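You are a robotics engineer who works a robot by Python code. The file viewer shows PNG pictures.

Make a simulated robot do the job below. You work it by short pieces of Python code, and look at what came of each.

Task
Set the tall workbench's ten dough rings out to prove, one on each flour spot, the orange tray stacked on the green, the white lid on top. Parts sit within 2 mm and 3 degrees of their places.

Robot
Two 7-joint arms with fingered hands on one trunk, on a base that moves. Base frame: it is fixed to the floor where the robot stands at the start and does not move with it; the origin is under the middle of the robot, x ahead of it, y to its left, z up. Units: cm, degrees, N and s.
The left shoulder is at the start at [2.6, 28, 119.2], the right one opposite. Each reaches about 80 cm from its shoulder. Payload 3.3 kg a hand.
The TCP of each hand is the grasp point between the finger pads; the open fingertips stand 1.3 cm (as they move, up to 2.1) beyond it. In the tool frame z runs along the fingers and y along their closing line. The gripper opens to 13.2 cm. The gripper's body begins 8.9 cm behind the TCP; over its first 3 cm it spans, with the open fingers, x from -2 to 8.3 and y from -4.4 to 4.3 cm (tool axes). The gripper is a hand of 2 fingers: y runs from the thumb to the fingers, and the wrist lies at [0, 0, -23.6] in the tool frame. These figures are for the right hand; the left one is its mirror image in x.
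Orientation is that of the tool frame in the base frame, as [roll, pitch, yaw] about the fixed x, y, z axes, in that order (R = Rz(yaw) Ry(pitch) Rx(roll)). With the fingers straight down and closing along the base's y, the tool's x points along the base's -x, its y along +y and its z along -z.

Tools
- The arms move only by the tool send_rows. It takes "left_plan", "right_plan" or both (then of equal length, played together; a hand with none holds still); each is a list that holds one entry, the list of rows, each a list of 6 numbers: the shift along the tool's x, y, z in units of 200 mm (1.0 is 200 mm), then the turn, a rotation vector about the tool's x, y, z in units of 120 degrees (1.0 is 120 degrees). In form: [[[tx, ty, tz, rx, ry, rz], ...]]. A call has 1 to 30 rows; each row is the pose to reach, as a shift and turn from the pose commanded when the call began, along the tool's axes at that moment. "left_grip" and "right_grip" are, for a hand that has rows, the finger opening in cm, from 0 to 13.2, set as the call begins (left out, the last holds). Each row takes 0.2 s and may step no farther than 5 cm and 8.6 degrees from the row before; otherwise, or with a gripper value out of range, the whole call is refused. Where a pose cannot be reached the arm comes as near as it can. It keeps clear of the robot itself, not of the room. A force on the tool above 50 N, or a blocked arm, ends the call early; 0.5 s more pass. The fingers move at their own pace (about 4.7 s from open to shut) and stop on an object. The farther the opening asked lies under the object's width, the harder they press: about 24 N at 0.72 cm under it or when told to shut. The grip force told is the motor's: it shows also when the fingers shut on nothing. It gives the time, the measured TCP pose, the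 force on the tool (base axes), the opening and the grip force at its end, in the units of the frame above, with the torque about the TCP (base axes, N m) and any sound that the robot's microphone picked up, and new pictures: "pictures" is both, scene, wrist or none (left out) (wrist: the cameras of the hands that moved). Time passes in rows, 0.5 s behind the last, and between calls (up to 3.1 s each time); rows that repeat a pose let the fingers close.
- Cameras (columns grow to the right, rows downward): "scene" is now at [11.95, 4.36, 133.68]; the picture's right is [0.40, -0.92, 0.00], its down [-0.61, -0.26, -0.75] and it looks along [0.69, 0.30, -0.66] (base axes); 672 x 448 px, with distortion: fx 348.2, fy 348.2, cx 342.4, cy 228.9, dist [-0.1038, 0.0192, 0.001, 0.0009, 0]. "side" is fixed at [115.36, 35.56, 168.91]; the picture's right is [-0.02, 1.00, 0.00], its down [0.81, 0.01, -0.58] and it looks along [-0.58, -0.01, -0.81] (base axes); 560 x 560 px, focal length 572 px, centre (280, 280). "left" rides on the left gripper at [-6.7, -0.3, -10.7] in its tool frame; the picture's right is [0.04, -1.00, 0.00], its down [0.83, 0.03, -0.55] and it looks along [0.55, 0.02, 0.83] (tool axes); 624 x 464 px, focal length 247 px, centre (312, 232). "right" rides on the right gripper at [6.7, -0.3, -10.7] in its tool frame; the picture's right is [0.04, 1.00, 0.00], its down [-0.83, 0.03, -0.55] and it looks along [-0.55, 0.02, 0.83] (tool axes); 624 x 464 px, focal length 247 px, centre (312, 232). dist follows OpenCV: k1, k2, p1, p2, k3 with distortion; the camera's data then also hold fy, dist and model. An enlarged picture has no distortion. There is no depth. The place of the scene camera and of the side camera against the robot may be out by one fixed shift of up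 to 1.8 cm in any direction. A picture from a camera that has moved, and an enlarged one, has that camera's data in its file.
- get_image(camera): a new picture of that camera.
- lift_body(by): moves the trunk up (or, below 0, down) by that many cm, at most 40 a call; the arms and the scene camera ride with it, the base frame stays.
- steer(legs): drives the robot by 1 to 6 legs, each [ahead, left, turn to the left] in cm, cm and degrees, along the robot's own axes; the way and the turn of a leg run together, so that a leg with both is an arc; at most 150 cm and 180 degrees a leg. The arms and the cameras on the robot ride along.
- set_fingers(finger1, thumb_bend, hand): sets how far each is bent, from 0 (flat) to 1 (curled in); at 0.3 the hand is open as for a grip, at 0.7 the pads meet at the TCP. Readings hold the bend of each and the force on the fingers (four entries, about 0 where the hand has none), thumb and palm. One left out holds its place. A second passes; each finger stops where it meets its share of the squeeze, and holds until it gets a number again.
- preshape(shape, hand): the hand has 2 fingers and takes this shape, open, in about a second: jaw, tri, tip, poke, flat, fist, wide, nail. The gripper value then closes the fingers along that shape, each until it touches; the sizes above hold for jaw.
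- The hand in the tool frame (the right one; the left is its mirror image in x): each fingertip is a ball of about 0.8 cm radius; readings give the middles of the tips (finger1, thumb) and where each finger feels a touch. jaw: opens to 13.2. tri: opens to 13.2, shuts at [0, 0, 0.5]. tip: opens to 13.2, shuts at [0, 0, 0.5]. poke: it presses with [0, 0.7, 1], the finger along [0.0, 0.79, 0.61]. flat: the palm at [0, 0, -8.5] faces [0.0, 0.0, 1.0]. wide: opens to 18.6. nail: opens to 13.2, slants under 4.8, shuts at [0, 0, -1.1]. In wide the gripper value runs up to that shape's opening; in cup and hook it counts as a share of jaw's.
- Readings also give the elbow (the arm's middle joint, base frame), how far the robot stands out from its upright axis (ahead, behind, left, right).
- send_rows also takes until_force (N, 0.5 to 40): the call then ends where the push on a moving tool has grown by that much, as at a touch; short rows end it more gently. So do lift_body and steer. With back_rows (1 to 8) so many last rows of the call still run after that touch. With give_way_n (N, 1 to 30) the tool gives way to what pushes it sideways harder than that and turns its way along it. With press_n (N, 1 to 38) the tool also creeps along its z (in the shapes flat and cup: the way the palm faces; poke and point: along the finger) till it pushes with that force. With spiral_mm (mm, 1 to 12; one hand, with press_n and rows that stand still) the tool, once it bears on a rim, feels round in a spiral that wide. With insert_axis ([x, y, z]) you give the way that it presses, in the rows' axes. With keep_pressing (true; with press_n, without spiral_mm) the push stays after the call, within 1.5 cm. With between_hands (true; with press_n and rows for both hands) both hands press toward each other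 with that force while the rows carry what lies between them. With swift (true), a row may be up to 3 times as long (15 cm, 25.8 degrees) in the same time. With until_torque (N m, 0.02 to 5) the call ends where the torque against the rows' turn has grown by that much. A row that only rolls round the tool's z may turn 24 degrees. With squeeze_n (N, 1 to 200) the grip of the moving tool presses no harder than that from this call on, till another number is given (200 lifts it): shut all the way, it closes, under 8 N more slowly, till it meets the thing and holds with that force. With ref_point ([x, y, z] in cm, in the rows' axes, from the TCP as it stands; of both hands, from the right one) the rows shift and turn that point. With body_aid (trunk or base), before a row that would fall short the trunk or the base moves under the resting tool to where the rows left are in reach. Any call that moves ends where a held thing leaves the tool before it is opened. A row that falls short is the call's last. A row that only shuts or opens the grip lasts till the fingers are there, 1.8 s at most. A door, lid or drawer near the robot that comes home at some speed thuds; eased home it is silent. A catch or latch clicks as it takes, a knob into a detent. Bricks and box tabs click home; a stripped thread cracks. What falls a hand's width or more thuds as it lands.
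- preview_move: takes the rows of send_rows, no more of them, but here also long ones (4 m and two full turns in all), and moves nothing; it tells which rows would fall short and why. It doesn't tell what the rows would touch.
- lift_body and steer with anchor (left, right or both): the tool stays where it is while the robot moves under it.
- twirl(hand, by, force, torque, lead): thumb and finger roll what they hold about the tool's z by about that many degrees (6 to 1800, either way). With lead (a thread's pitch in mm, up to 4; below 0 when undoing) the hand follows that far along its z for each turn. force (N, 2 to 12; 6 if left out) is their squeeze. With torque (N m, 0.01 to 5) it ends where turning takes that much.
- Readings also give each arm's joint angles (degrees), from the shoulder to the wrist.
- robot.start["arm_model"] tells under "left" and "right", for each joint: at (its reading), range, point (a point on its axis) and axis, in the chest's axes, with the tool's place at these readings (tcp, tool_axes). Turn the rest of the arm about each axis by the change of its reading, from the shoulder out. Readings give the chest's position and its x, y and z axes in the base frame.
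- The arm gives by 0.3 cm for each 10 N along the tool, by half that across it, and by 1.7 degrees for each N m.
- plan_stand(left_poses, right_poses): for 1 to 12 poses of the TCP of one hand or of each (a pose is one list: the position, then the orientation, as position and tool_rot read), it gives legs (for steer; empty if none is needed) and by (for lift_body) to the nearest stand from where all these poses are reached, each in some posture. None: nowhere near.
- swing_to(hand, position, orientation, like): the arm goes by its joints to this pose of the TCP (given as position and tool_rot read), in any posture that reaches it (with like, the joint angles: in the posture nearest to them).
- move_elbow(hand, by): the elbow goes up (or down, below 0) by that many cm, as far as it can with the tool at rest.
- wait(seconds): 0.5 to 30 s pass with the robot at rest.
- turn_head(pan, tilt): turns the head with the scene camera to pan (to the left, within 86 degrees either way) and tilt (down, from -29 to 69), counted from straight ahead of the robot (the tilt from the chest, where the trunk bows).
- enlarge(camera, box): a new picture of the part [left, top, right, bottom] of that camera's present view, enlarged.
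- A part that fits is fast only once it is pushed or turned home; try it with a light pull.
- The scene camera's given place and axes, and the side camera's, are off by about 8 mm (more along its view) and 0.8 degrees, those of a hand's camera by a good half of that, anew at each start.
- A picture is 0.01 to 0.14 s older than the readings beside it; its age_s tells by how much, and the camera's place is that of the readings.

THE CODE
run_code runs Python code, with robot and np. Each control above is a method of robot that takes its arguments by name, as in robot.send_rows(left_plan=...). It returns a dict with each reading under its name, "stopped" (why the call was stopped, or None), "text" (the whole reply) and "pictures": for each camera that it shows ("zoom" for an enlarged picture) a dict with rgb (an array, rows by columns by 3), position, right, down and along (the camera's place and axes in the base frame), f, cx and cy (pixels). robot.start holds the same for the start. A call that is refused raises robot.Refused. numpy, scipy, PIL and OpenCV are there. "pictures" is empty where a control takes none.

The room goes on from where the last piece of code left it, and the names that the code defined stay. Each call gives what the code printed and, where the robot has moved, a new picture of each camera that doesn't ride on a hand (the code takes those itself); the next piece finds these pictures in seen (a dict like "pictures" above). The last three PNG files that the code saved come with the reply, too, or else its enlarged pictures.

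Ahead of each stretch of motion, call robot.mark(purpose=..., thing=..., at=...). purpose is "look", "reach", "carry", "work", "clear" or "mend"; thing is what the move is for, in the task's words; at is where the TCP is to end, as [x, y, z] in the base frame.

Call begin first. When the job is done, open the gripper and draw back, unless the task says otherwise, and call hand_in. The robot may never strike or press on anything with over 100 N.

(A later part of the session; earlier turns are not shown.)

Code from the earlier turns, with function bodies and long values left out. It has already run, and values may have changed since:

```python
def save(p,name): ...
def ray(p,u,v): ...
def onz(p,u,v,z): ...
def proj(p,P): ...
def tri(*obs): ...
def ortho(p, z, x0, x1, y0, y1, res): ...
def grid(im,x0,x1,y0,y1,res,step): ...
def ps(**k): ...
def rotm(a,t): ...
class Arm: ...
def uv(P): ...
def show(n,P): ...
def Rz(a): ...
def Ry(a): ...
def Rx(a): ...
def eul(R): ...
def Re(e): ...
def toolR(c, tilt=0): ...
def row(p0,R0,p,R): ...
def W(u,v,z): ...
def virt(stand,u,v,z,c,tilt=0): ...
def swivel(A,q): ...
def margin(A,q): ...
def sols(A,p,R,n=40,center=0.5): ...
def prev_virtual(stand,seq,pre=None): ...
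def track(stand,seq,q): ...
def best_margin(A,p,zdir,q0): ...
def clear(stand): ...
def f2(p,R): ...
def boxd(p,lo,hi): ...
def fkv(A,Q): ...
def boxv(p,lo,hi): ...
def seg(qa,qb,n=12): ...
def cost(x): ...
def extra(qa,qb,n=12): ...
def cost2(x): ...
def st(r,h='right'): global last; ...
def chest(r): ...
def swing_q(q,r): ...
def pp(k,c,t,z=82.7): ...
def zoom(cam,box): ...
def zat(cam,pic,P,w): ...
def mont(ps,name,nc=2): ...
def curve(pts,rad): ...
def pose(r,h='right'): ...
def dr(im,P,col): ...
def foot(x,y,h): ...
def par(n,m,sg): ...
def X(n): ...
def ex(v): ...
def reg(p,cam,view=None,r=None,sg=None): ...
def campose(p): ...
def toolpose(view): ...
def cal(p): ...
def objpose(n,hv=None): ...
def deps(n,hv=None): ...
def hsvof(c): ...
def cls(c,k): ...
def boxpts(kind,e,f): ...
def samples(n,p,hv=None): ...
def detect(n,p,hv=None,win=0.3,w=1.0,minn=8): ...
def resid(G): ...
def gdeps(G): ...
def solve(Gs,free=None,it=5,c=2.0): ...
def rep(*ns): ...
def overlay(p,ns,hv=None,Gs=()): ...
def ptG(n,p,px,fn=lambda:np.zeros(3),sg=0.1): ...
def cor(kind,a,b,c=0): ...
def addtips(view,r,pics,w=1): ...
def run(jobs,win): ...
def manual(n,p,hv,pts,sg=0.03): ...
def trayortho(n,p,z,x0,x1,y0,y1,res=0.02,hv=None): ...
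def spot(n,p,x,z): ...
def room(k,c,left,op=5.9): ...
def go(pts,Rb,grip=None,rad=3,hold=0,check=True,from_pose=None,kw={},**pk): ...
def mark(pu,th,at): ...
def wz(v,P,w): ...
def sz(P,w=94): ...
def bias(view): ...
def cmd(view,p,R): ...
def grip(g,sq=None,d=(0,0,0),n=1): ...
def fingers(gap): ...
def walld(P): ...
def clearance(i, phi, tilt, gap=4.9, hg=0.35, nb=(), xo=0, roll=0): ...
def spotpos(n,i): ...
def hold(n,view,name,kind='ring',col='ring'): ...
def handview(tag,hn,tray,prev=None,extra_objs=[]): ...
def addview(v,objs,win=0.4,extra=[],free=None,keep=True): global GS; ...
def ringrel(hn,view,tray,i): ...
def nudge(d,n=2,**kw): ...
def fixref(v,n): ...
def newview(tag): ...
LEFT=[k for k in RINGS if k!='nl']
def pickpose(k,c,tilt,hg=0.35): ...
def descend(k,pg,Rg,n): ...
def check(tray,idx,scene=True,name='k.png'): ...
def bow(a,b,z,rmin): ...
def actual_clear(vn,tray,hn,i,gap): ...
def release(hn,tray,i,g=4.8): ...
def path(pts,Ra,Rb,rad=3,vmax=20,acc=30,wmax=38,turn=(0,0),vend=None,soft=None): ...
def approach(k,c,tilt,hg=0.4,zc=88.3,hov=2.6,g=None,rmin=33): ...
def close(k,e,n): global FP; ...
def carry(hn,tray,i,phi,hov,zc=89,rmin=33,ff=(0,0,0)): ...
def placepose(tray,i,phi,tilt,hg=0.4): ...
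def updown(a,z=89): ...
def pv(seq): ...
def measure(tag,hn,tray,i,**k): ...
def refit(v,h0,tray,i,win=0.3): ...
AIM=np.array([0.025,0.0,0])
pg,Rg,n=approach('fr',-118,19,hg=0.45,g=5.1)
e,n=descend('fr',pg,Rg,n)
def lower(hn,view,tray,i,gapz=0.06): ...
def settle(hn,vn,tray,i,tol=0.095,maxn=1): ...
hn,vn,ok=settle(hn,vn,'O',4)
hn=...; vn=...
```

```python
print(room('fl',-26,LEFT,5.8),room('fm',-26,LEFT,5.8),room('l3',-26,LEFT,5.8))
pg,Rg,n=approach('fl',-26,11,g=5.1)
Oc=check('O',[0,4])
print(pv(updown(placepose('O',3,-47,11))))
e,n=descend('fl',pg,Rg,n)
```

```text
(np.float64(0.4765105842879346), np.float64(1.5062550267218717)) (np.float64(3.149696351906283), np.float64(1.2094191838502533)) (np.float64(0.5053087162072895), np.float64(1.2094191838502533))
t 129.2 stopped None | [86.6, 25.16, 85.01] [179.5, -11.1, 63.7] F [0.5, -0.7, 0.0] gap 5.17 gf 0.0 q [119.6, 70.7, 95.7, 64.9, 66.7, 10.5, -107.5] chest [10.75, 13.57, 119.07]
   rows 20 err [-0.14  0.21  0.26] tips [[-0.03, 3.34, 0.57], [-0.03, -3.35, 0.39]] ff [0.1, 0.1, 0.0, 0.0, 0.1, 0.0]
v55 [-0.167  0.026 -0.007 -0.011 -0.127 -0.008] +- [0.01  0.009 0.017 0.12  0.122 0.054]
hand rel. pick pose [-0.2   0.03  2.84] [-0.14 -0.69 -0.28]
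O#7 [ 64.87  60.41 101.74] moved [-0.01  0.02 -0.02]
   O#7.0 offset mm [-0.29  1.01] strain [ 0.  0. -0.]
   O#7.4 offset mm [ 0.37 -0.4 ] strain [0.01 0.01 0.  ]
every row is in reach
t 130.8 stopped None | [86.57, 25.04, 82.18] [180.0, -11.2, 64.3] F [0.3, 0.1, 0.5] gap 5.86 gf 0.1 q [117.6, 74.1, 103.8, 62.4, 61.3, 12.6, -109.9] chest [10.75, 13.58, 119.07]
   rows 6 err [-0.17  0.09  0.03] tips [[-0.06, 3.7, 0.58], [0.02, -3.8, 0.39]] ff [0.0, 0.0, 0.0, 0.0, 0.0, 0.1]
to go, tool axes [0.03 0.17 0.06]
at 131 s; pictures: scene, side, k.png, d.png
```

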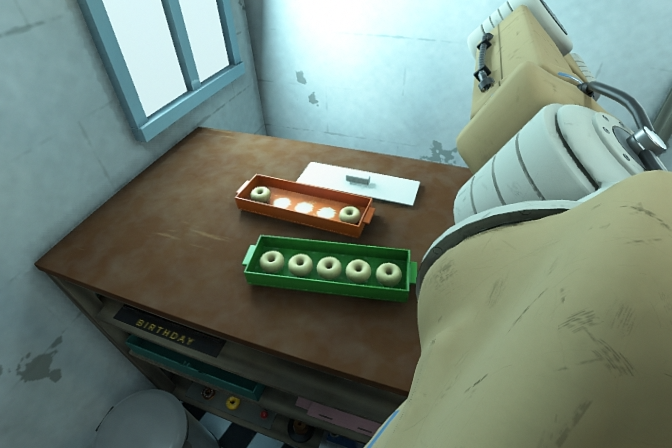

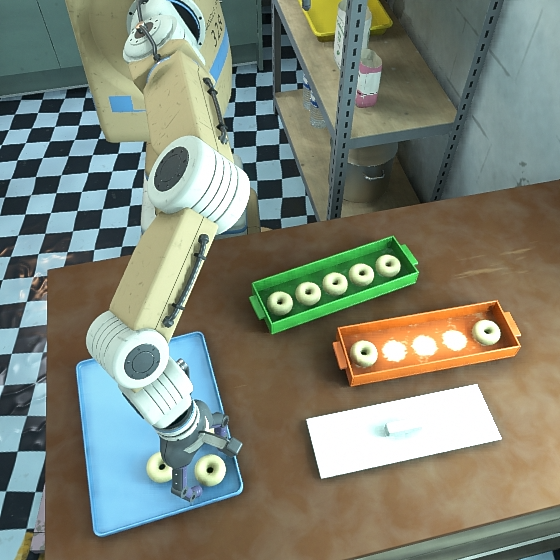

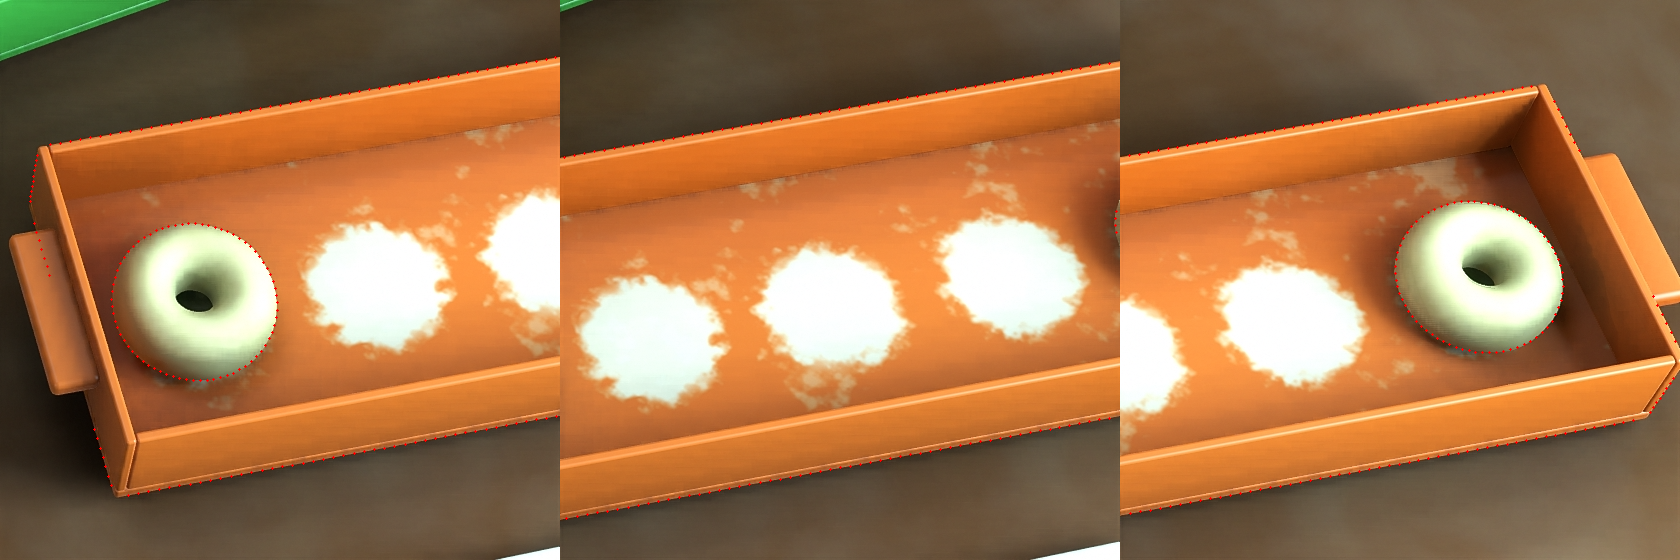

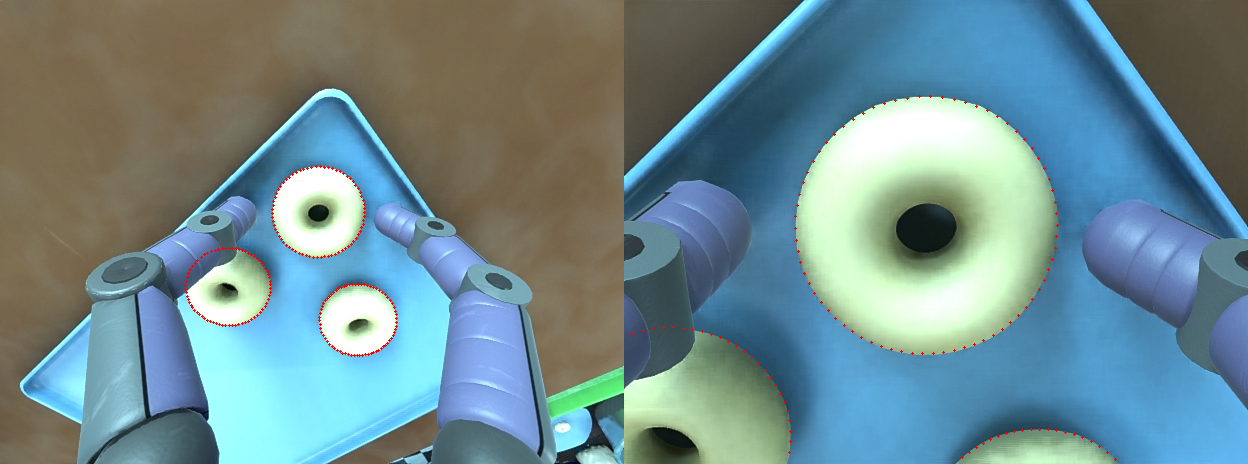

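```python
hn=close('fl',e*[1,0.7,0.5],n)
hn,vn=carry(hn,Oc,3,-47,1.1,ff=(-0.1,0.05,0))
hn,vn,ok=settle(hn,vn,Oc,3)
if ok:hn,vn=release(hn,Oc,3,5.1)
```

```text
t 131.9 stopped None | [86.68, 24.98, 82.31] [179.9, -11.2, 64.3] F [0.1, 0.1, 0.8] gap 4.24 gf 3.0 q [117.7, 74.4, 103.7, 61.7, 61.4, 12.9, -109.6] chest [10.76, 13.57, 119.07]
   tips [[0.04, 2.91, 0.47], [0.05, -2.98, 0.52]] ff [2.0, 0.1, 0.1, 0.0, 1.9, 0.0] bend [0.57, 0.57]
   touch [[0.11, 2.15, 0.49], [-0.11, -2.23, 0.43]]
t 136.7 stopped None | [63.34, 65.66, 83.82] [-179.9, -10.8, 54.8] F [-0.7, 0.6, -0.3] gap 4.04 gf 3.4 q [99.5, 18.4, 129.2, 54.9, 48.7, 21.9, -42.2] chest [10.52, 13.75, 119.24]
   rows 19 err [-0.24 -0.09 -0.02] tips [[-0.01, 2.71, 0.46], [-0.01, -2.88, 0.42]] ff [1.7, 0.1, 0.1, 0.0, 1.7, 0.0]
v57 [ 0.084 -0.137 -0.024 -0.239  0.498  0.056] +- [0.006 0.009 0.009 0.051 0.057 0.029]
h_fl@v57 [ 0.004 -0.021  0.821  0.007  0.675  0.   ] +- [0.009 0.005 0.015 0.951 0.973 0.001]
e_h_fl@v57 [-0.067 -0.033  0.044  0.018] +- [0.003 0.003 0.002 0.017]
ring rel. spot [-0.09  0.22  1.1 ]
rel [-0.11  0.22  1.1 ] move [ 0.19  0.16 -1.03]
t 138.0 stopped None | [63.73, 65.83, 82.84] [-179.9, -10.8, 54.8] F [0.3, -0.1, -0.6] gap 4.04 gf 3.4 q [97.6, 19.9, 130.5, 51.7, 48.2, 22.6, -41.6] chest [10.52, 13.76, 119.24]
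   rows 5 err [0.2  0.01 0.05] tips [[-0.01, 2.71, 0.46], [-0.01, -2.88, 0.42]] ff [1.8, 0.1, 0.0, 0.0, 1.7, 0.0]
v58 [ 0.028  0.045 -0.011 -0.301  0.433 -0.058] +- [0.005 0.012 0.009 0.045 0.063 0.033]
h_fl@v58 [-0.02  -0.019  0.861  2.361  0.574  0.   ] +- [0.011 0.005 0.017 1.08  1.123 0.001]
e_h_fl@v58 [-0.064 -0.025  0.046  0.044] +- [0.003 0.004 0.002 0.018]
ring rel. spot [-0.01 -0.14  0.07]
t 138.7 stopped None | [63.8, 65.85, 82.83] [-179.9, -10.8, 54.8] F [-1.2, -0.1, -0.4] gap 4.04 gf 3.3 q [97.5, 20.0, 130.7, 51.2, 48.1, 22.8, -41.4] chest [10.53, 13.75, 119.24]
   tips [[-0.01, 2.71, 0.46], [-0.01, -2.88, 0.42]] ff [1.7, 0.0, 0.0, 0.1, 1.7, 0.0]
v59 [ 0.162  0.008 -0.021 -0.433  0.546  0.017] +- [0.005 0.012 0.009 0.048 0.061 0.034]
h_fl@v59 [-0.013 -0.021  0.851  2.101  0.467  0.   ] +- [0.011 0.005 0.017 1.089 1.142 0.001]
e_h_fl@v59 [-0.065 -0.027  0.046  0.045] +- [0.003 0.004 0.002 0.019]
ring rel. spot [ 0.09 -0.16  0.04]
at 139 s; pictures: scene, side, m.png
```

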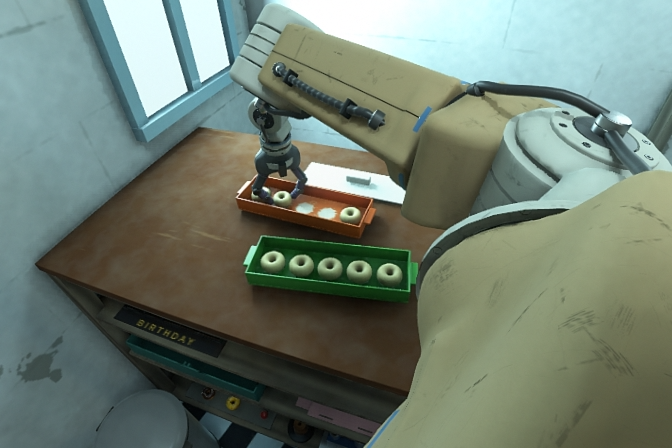

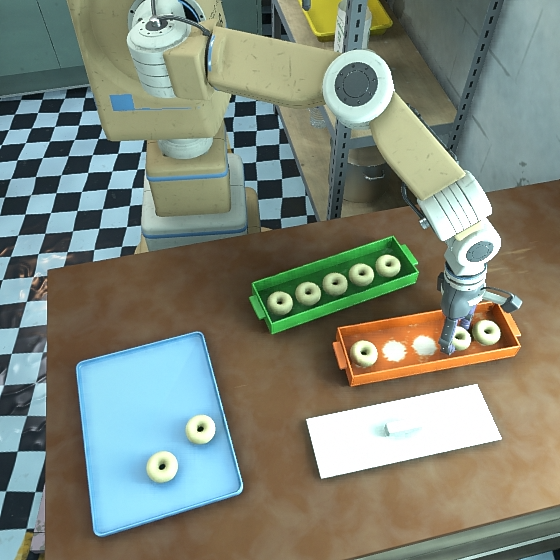

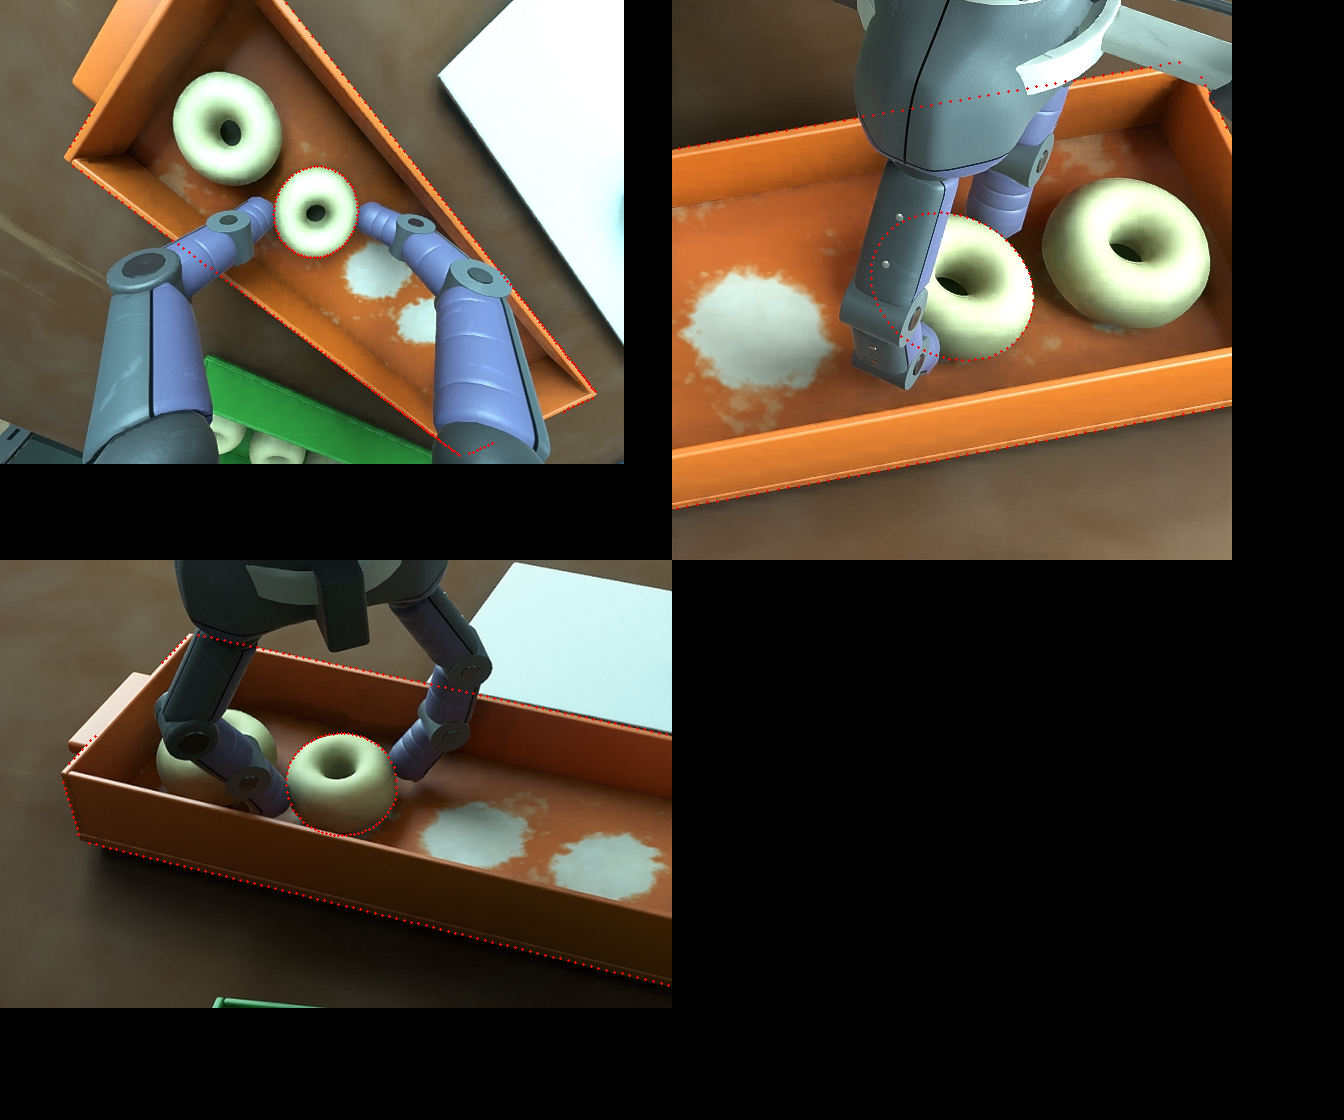

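```python
hn,vn=measure('down',hn,Oc,3,win=0.3)
c=ringrel(hn,vn,Oc,3)-AIM
r=nudge(-objpose(Oc)[1]@np.r_[0.9*c[:2],0],n=2)
hn,vn=measure('down',hn,Oc,3,win=0.3)
c=ringrel(hn,vn,Oc,3)-AIM
if np.linalg.norm(c[:2])<0.1 and c[2]<0.17:hn,vn=release(hn,Oc,3,5.1)
```

```text
v60 [ 0.163  0.008 -0.024 -0.444  0.563  0.018] +- [0.005 0.012 0.009 0.047 0.061 0.033]
h_fl@v60 [-0.005 -0.021  0.842  1.459  0.357  0.   ] +- [0.011 0.005 0.017 1.087 1.146 0.001]
e_h_fl@v60 [-0.066 -0.029  0.045  0.045] +- [0.003 0.004 0.002 0.018]
ring rel. spot [ 0.1  -0.16  0.05]
t 139.4 stopped None | [63.54, 65.82, 82.83] [-179.9, -10.8, 54.9] F [0.3, -0.1, -0.2] gap 4.04 gf 2.8 q [97.6, 19.6, 130.4, 51.9, 48.1, 22.5, -41.4] chest [10.51, 13.75, 119.24]
   tips [[-0.01, 2.71, 0.46], [-0.01, -2.88, 0.42]] ff [1.6, 0.0, 0.0, 0.1, 1.8, 0.0]
v61 [ 0.092 -0.064 -0.139 -0.35   0.528 -0.007] +- [0.005 0.012 0.009 0.046 0.062 0.033]
h_fl@v61 [ 0.002 -0.021  0.833  0.694  0.504  0.   ] +- [0.012 0.005 0.017 1.151 1.127 0.001]
e_h_fl@v61 [-0.068 -0.03   0.045  0.037] +- [0.003 0.004 0.002 0.019]
ring rel. spot [ 0.09 -0.01  0.11]
t 140.6 stopped None | [63.54, 65.83, 82.83] [-179.9, -10.8, 54.9] F [-0.4, 1.3, 0.6] gap 5.05 gf 0.0 q [97.6, 19.6, 130.4, 51.8, 48.1, 22.5, -41.4] chest [10.52, 13.75, 119.24]
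   tips [[-0.02, 3.33, 0.48], [-0.01, -3.37, 0.43]] ff [0.1, 0.0, 0.0, 0.0, 0.0, 0.1] bend [0.55, 0.54]
v62 [ 0.093 -0.053 -0.151 -0.356  0.518 -0.015] +- [0.005 0.012 0.009 0.047 0.063 0.033]
h_fl@v62 [-0.012 -0.021  0.926 -0.258  0.318  0.   ] +- [0.011 0.005 0.016 1.01  0.909 0.001]
e_h_fl@v62 [-0.016 -0.007  0.005  0.038] +- [0.003 0.004 0.002 0.019]
ring rel. spot [ 0.11 -0.01  0.01]
at 141 s; pictures: scene, side, m.png
```

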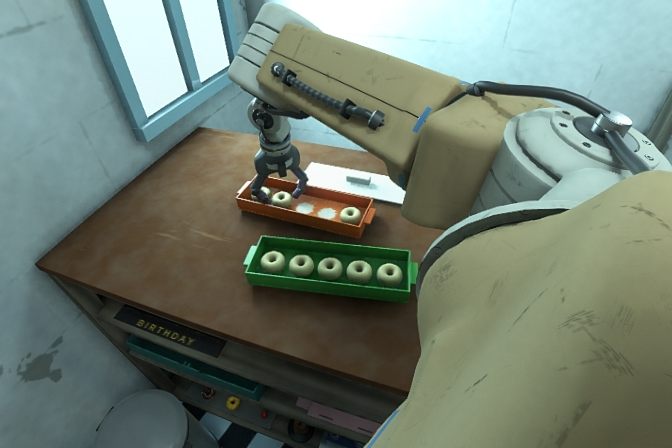

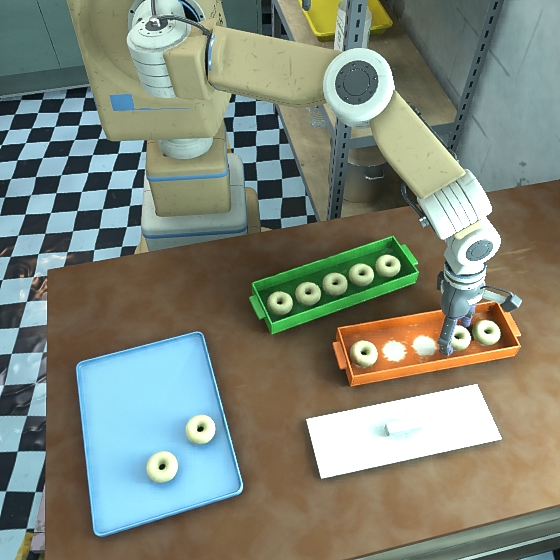

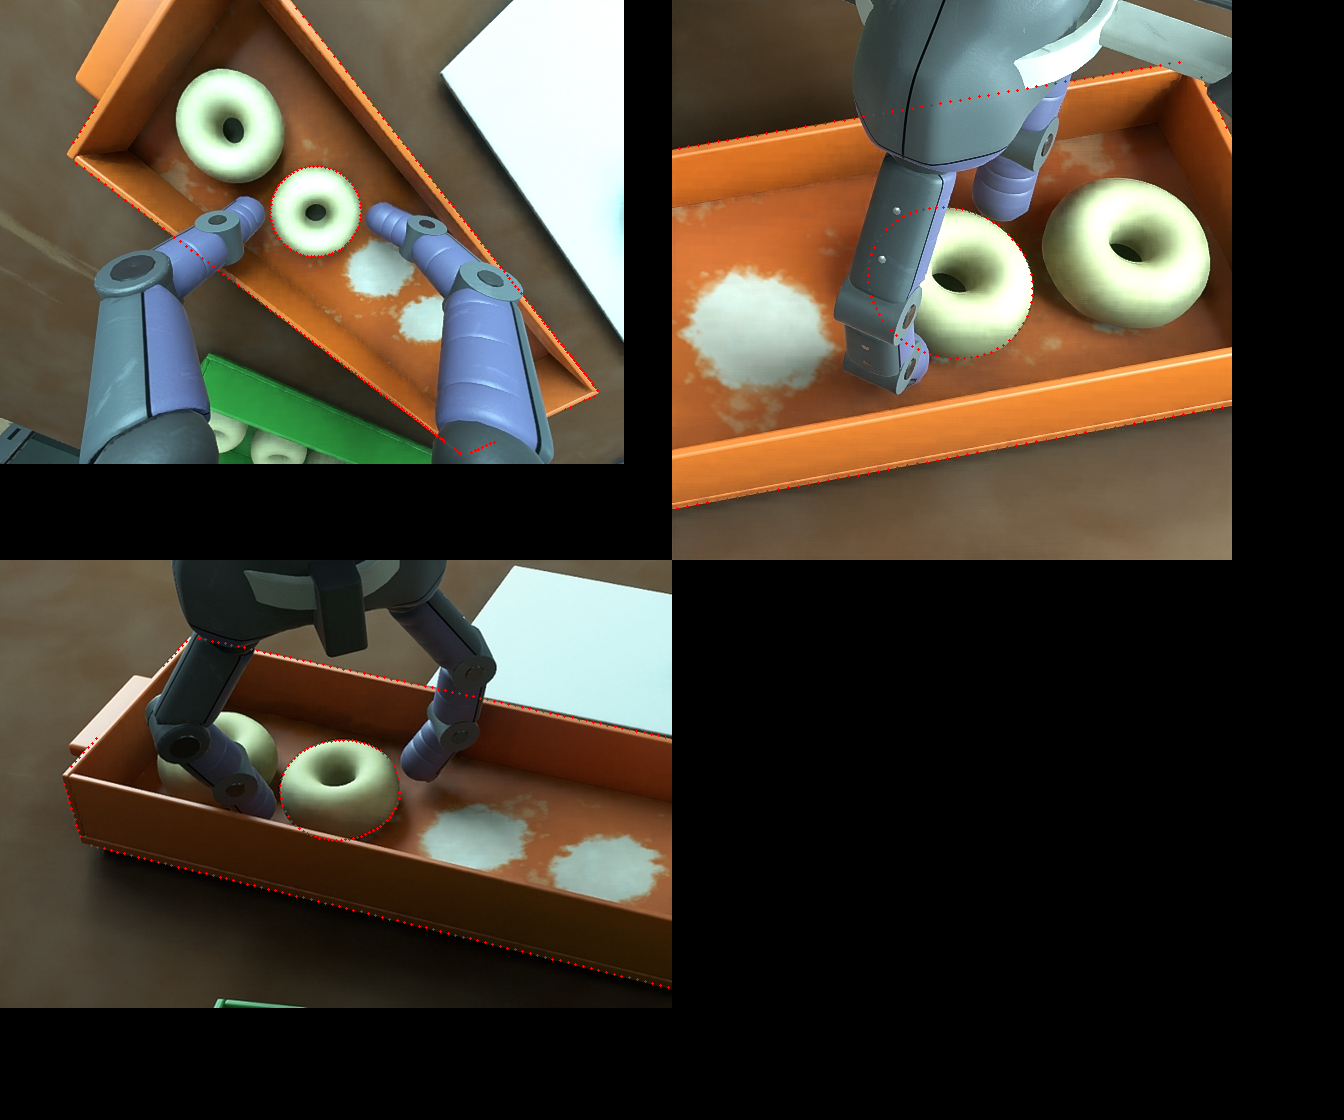

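```python
AIM=np.array([0.0,-0.015,0])
pg,Rg,n=approach('fm',-30,7)
Oc=check(Oc,[0,3,4])
print(pv(updown(placepose('O',2,-47,7))),room('fm',-30,LEFT,5.8))
e,n=descend('fm',pg,Rg,n)
```

```text
t 145.5 stopped None | [86.16, 17.97, 84.83] [179.4, -7.7, 60.1] F [-0.7, 0.4, -0.3] gap 5.08 gf 0.0 q [131.5, 76.9, 81.7, 64.0, 67.5, 13.1, -110.0] chest [10.74, 13.51, 118.97]
   rows 20 err [-0.14  0.25  0.07] tips [[-0.02, 3.33, 0.48], [-0.01, -3.37, 0.43]] ff [0.1, 0.0, 0.0, 0.0, 0.0, 0.1]
v63 [-0.041  0.042  0.023 -0.059 -0.156  0.087] +- [0.011 0.013 0.016 0.169 0.168 0.066]
hand rel. pick pose [-0.15  0.08  2.68] [ 0.19 -0.83  0.08]
O#8 [ 64.87  60.41 101.74] moved [-0.  0.  0.]
   O#8.0 offset mm [-0.28  1.  ] strain [ 0.    0.01 -0.  ]
   O#8.3 offset mm [1.02 0.15] strain [ 0.01  0.   -0.  ]
   O#8.4 offset mm [ 0.36 -0.4 ] strain [0.01 0.01 0.  ]
every row is in reach (np.float64(3.333315050918206), np.float64(1.1012600072754242))
t 147.0 stopped None | [86.27, 17.64, 81.91] [-179.8, -7.5, 60.0] F [-0.6, -0.5, 0.0] gap 5.78 gf 0.0 q [132.1, 81.1, 87.1, 59.7, 62.4, 16.0, -110.8] chest [10.73, 13.51, 118.97]
   rows 6 err [-0.03 -0.08 -0.25] tips [[-0.04, 3.67, 0.53], [0.04, -3.84, 0.44]] ff [0.1, 0.0, 0.1, 0.1, 0.1, 0.1]
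to go, tool axes [ 0.11 -0.08 -0.23]
at 147 s; pictures: scene, side, k.png, d.png
```

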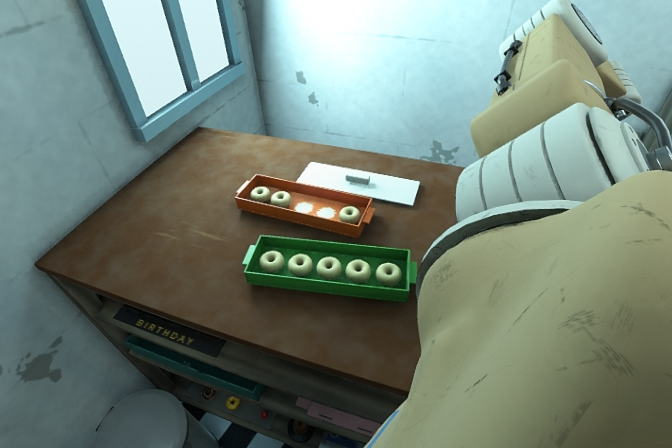

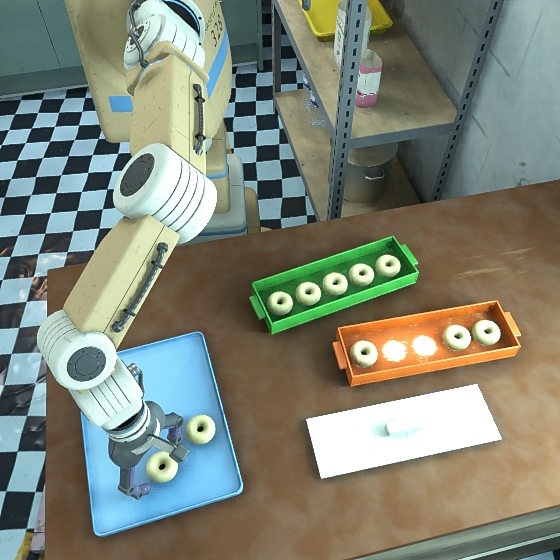

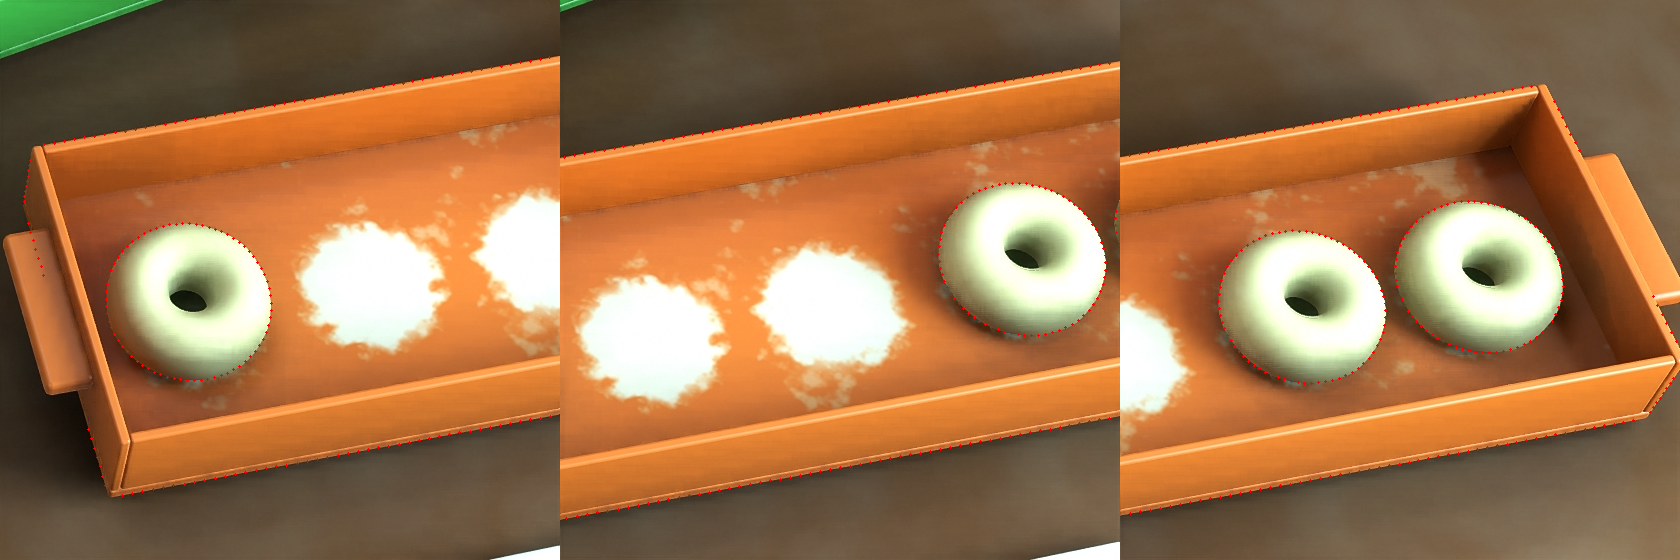

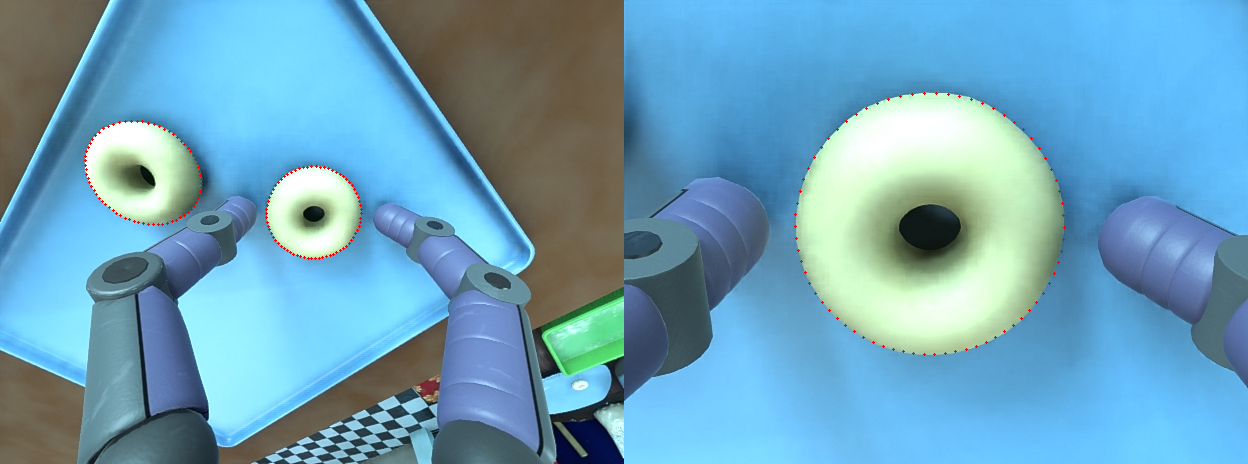

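```python
hn=close('fm',e*[0.8,0.7,0.6],n)
hn,vn=carry(hn,Oc,2,-47,1.0,ff=(0,0.08,0))
hn,vn,ok=settle(hn,vn,Oc,2)
if ok:hn,vn=release(hn,Oc,2,5.1)
```

```text
t 148.3 stopped None | [86.52, 17.74, 82.01] [-179.8, -7.5, 60.0] F [-0.2, -0.4, -0.1] gap 4.15 gf 2.7 q [132.1, 80.9, 86.8, 59.6, 62.7, 16.1, -110.4] chest [10.74, 13.5, 118.96]
   tips [[-0.01, 2.71, 0.44], [-0.04, -2.97, 0.46]] ff [2.4, 0.1, 0.0, 0.0, 2.4, 0.1] bend [0.58, 0.57]
   touch [[0.04, 2.16, 0.44], [-0.1, -2.35, 0.44]]
t 152.9 stopped None | [64.93, 60.62, 83.74] [-179.5, -7.1, 54.7] F [-0.5, 0.2, 0.1] gap 3.89 gf 2.9 q [103.1, 20.5, 128.7, 65.5, 49.2, 20.6, -51.9] chest [10.56, 13.7, 119.21]
   rows 20 err [0.05 0.24 0.12] tips [[0.0, 2.51, 0.5], [0.01, -2.9, 0.43]] ff [2.1, 0.1, 0.1, 0.0, 2.0, 0.1]
v65 [-0.059 -0.089 -0.085 -0.239  0.328  0.024] +- [0.005 0.013 0.01  0.053 0.074 0.037]
h_fm@v65 [-0.02  -0.148  0.713  0.483  1.392  0.   ] +- [0.011 0.005 0.016 0.944 1.026 0.001]
e_h_fm@v65 [-0.077 -0.031  0.047  0.028] +- [0.003 0.003 0.002 0.017]
ring rel. spot [ 0.21 -0.09  0.96]
rel [ 0.21 -0.07  0.96] move [-0.03 -0.22 -0.89]
t 154.0 stopped None | [64.92, 60.1, 82.86] [-179.5, -7.1, 54.7] F [0.1, -0.3, -0.2] gap 3.89 gf 3.1 q [102.0, 20.3, 129.0, 66.0, 48.9, 19.2, -52.1] chest [10.56, 13.7, 119.21]
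   rows 4 err [ 0.02 -0.3   0.01] tips [[0.0, 2.51, 0.5], [0.01, -2.9, 0.43]] ff [2.1, 0.0, 0.0, 0.0, 2.0, 0.0]
v66 [-0.003  0.008 -0.009 -0.503  0.494  0.064] +- [0.005 0.012 0.007 0.048 0.045 0.033]
h_fm@v66 [-0.04  -0.149  0.738  2.808  1.822  0.   ] +- [0.011 0.005 0.016 1.123 1.153 0.001]
e_h_fm@v66 [-0.077 -0.026  0.05   0.045] +- [0.003 0.004 0.002 0.019]
ring rel. spot [-0.13  0.05  0.06]
t 155.2 stopped None | [65.06, 60.35, 82.71] [-179.4, -7.1, 54.8] F [-0.7, 0.2, -0.5] gap 3.89 gf 3.1 q [101.9, 20.6, 129.1, 65.4, 48.9, 19.5, -52.0] chest [10.56, 13.7, 119.21]
   tips [[0.0, 2.51, 0.5], [0.01, -2.9, 0.43]] ff [2.0, 0.0, 0.0, 0.1, 2.0, 0.0]
v67 [ 0.116 -0.05  -0.012 -0.357  0.387  0.038] +- [0.005 0.013 0.01  0.05  0.08  0.037]
h_fm@v67 [-0.035 -0.147  0.732  3.345  2.605  0.   ] +- [0.013 0.005 0.018 1.138 1.228 0.001]
e_h_fm@v67 [-0.078 -0.026  0.05   0.05 ] +- [0.003 0.005 0.002 0.019]
ring rel. spot [-0.05 -0.06  0.03]
t 156.4 stopped None | [65.05, 60.36, 82.73] [-179.4, -7.1, 54.8] F [-0.5, 0.5, 0.2] gap 5.11 gf 0.1 q [101.9, 20.6, 129.1, 65.3, 48.9, 19.5, -51.9] chest [10.56, 13.7, 119.21]
   tips [[0.09, 3.27, 0.57], [0.04, -3.39, 0.58]] ff [0.1, 0.0, 0.1, 0.0, 0.0, 0.0] bend [0.55, 0.54]
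v68 [ 0.12  -0.052 -0.012 -0.405  0.525  0.057] +- [0.005 0.013 0.007 0.048 0.045 0.033]
h_fm@v68 [-0.02  -0.148  0.77   1.401  1.889  0.   ] +- [0.011 0.005 0.017 0.88  0.971 0.001]
e_h_fm@v68 [-0.02  -0.003  0.005  0.046] +- [0.003 0.003 0.002 0.018]
ring rel. spot [-0.04 -0.07  0.01]
at 156 s; pictures: scene, side, m.png
```

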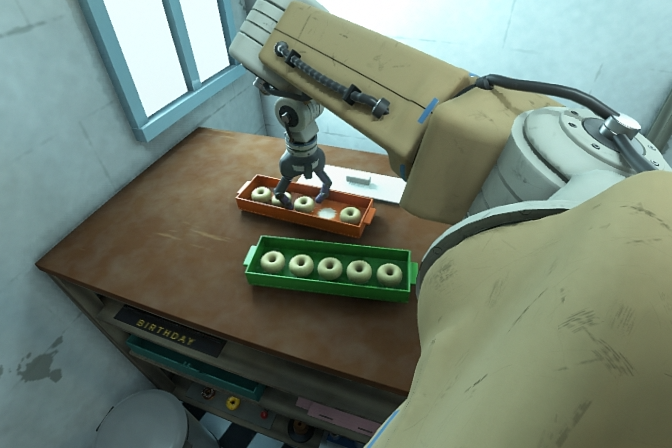

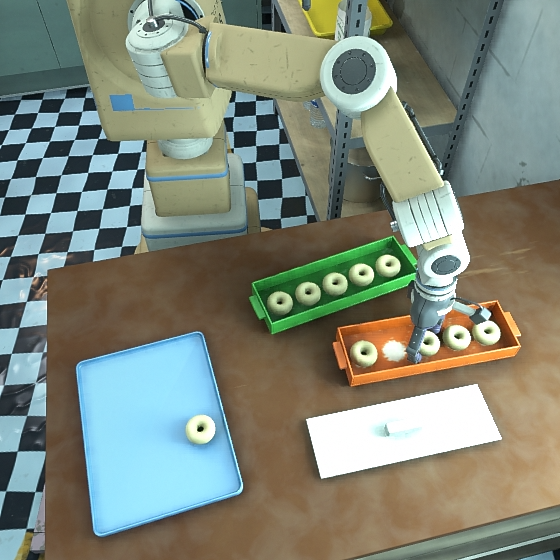

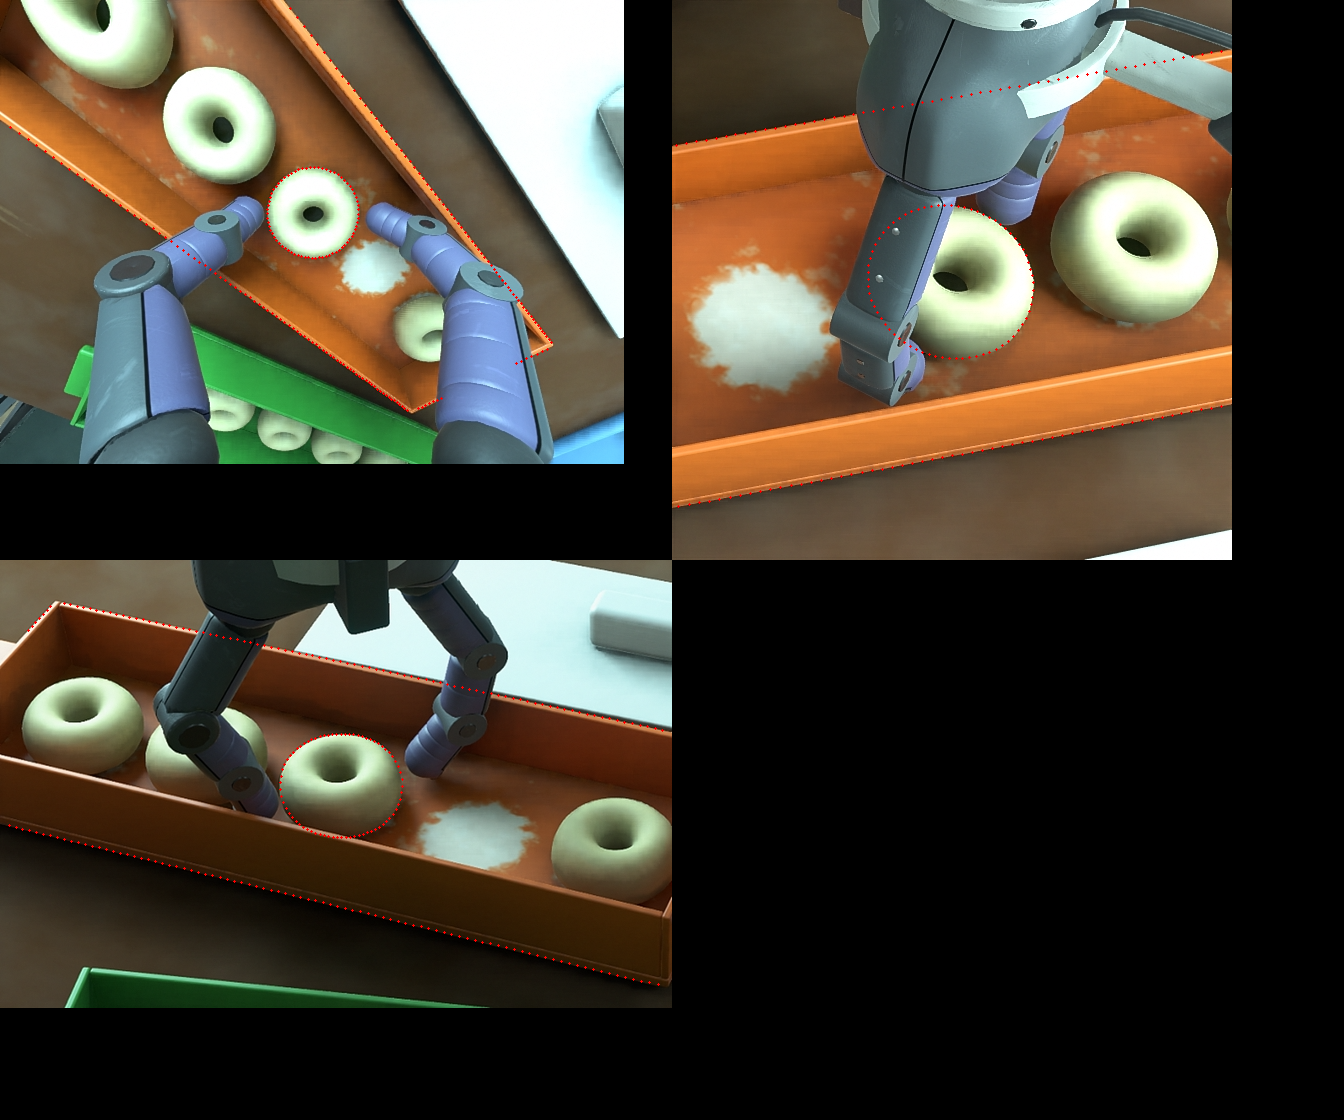

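```python
def lower(hn,view,tray,i,gapz=0.06):
    c=(ringrel(hn,view,tray,i)-AIM)*[.72,.72,1];d=-objpose(tray)[1]@(c-[0,0,gapz]);p0,R0=pose(last);print('rel',c,'move',d)
    return go([p0+[d[0],d[1],d[2]*0.35],p0+d],R0,vmax=4,acc=8,rad=0.4)
pg,Rg,n=approach('l3',-25,6)
Oc=check(Oc,[0,2,3,4])
e,n=descend('l3',pg,Rg,n)
```

```text
t 160.2 stopped None | [79.96, 23.15, 84.8] [179.3, -6.7, 64.7] F [0.1, 0.1, 0.8] gap 5.11 gf 0.0 q [112.6, 60.5, 96.9, 88.7, 67.6, 4.5, -119.6] chest [10.73, 13.61, 119.22]
   rows 17 err [-0.43  0.19  0.04] tips [[0.09, 3.27, 0.57], [0.04, -3.39, 0.58]] ff [0.0, 0.0, 0.1, 0.1, 0.1, 0.0]
v69 [-0.125  0.044  0.014  0.043  0.039  0.   ] +- [0.014 0.014 0.022 0.198 0.198 0.2  ]
hand rel. pick pose [-0.41  0.18  2.65] [ 0.43 -0.83 -0.39]
O#9 [ 64.87  60.41 101.74] moved [-0.  0.  0.]
   O#9.0 offset mm [-0.29  1.01] strain [ 0.    0.01 -0.  ]
   O#9.2 offset mm [-0.15 -0.47] strain [0.01 0.   0.  ]
   O#9.3 offset mm [1.01 0.15] strain [ 0.01  0.   -0.  ]
   O#9.4 offset mm [ 0.36 -0.4 ] strain [0.01 0.01 0.  ]
t 162.6 stopped None | [80.52, 22.94, 82.11] [179.6, -6.0, 65.0] F [0.1, 0.4, -0.4] gap 5.72 gf 0.0 q [110.5, 63.8, 103.5, 84.4, 62.9, 5.5, -119.1] chest [10.73, 13.61, 119.22]
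   rows 6 err [ 0.13 -0.02 -0.05] tips [[0.0, 3.73, 0.49], [-0.01, -3.74, 0.41]] ff [0.1, 0.0, 0.1, 0.0, 0.0, 0.1]
to go, tool axes [ 0.09 -0.12  0.02]
at 163 s; pictures: scene, side, k.png, d.png
```

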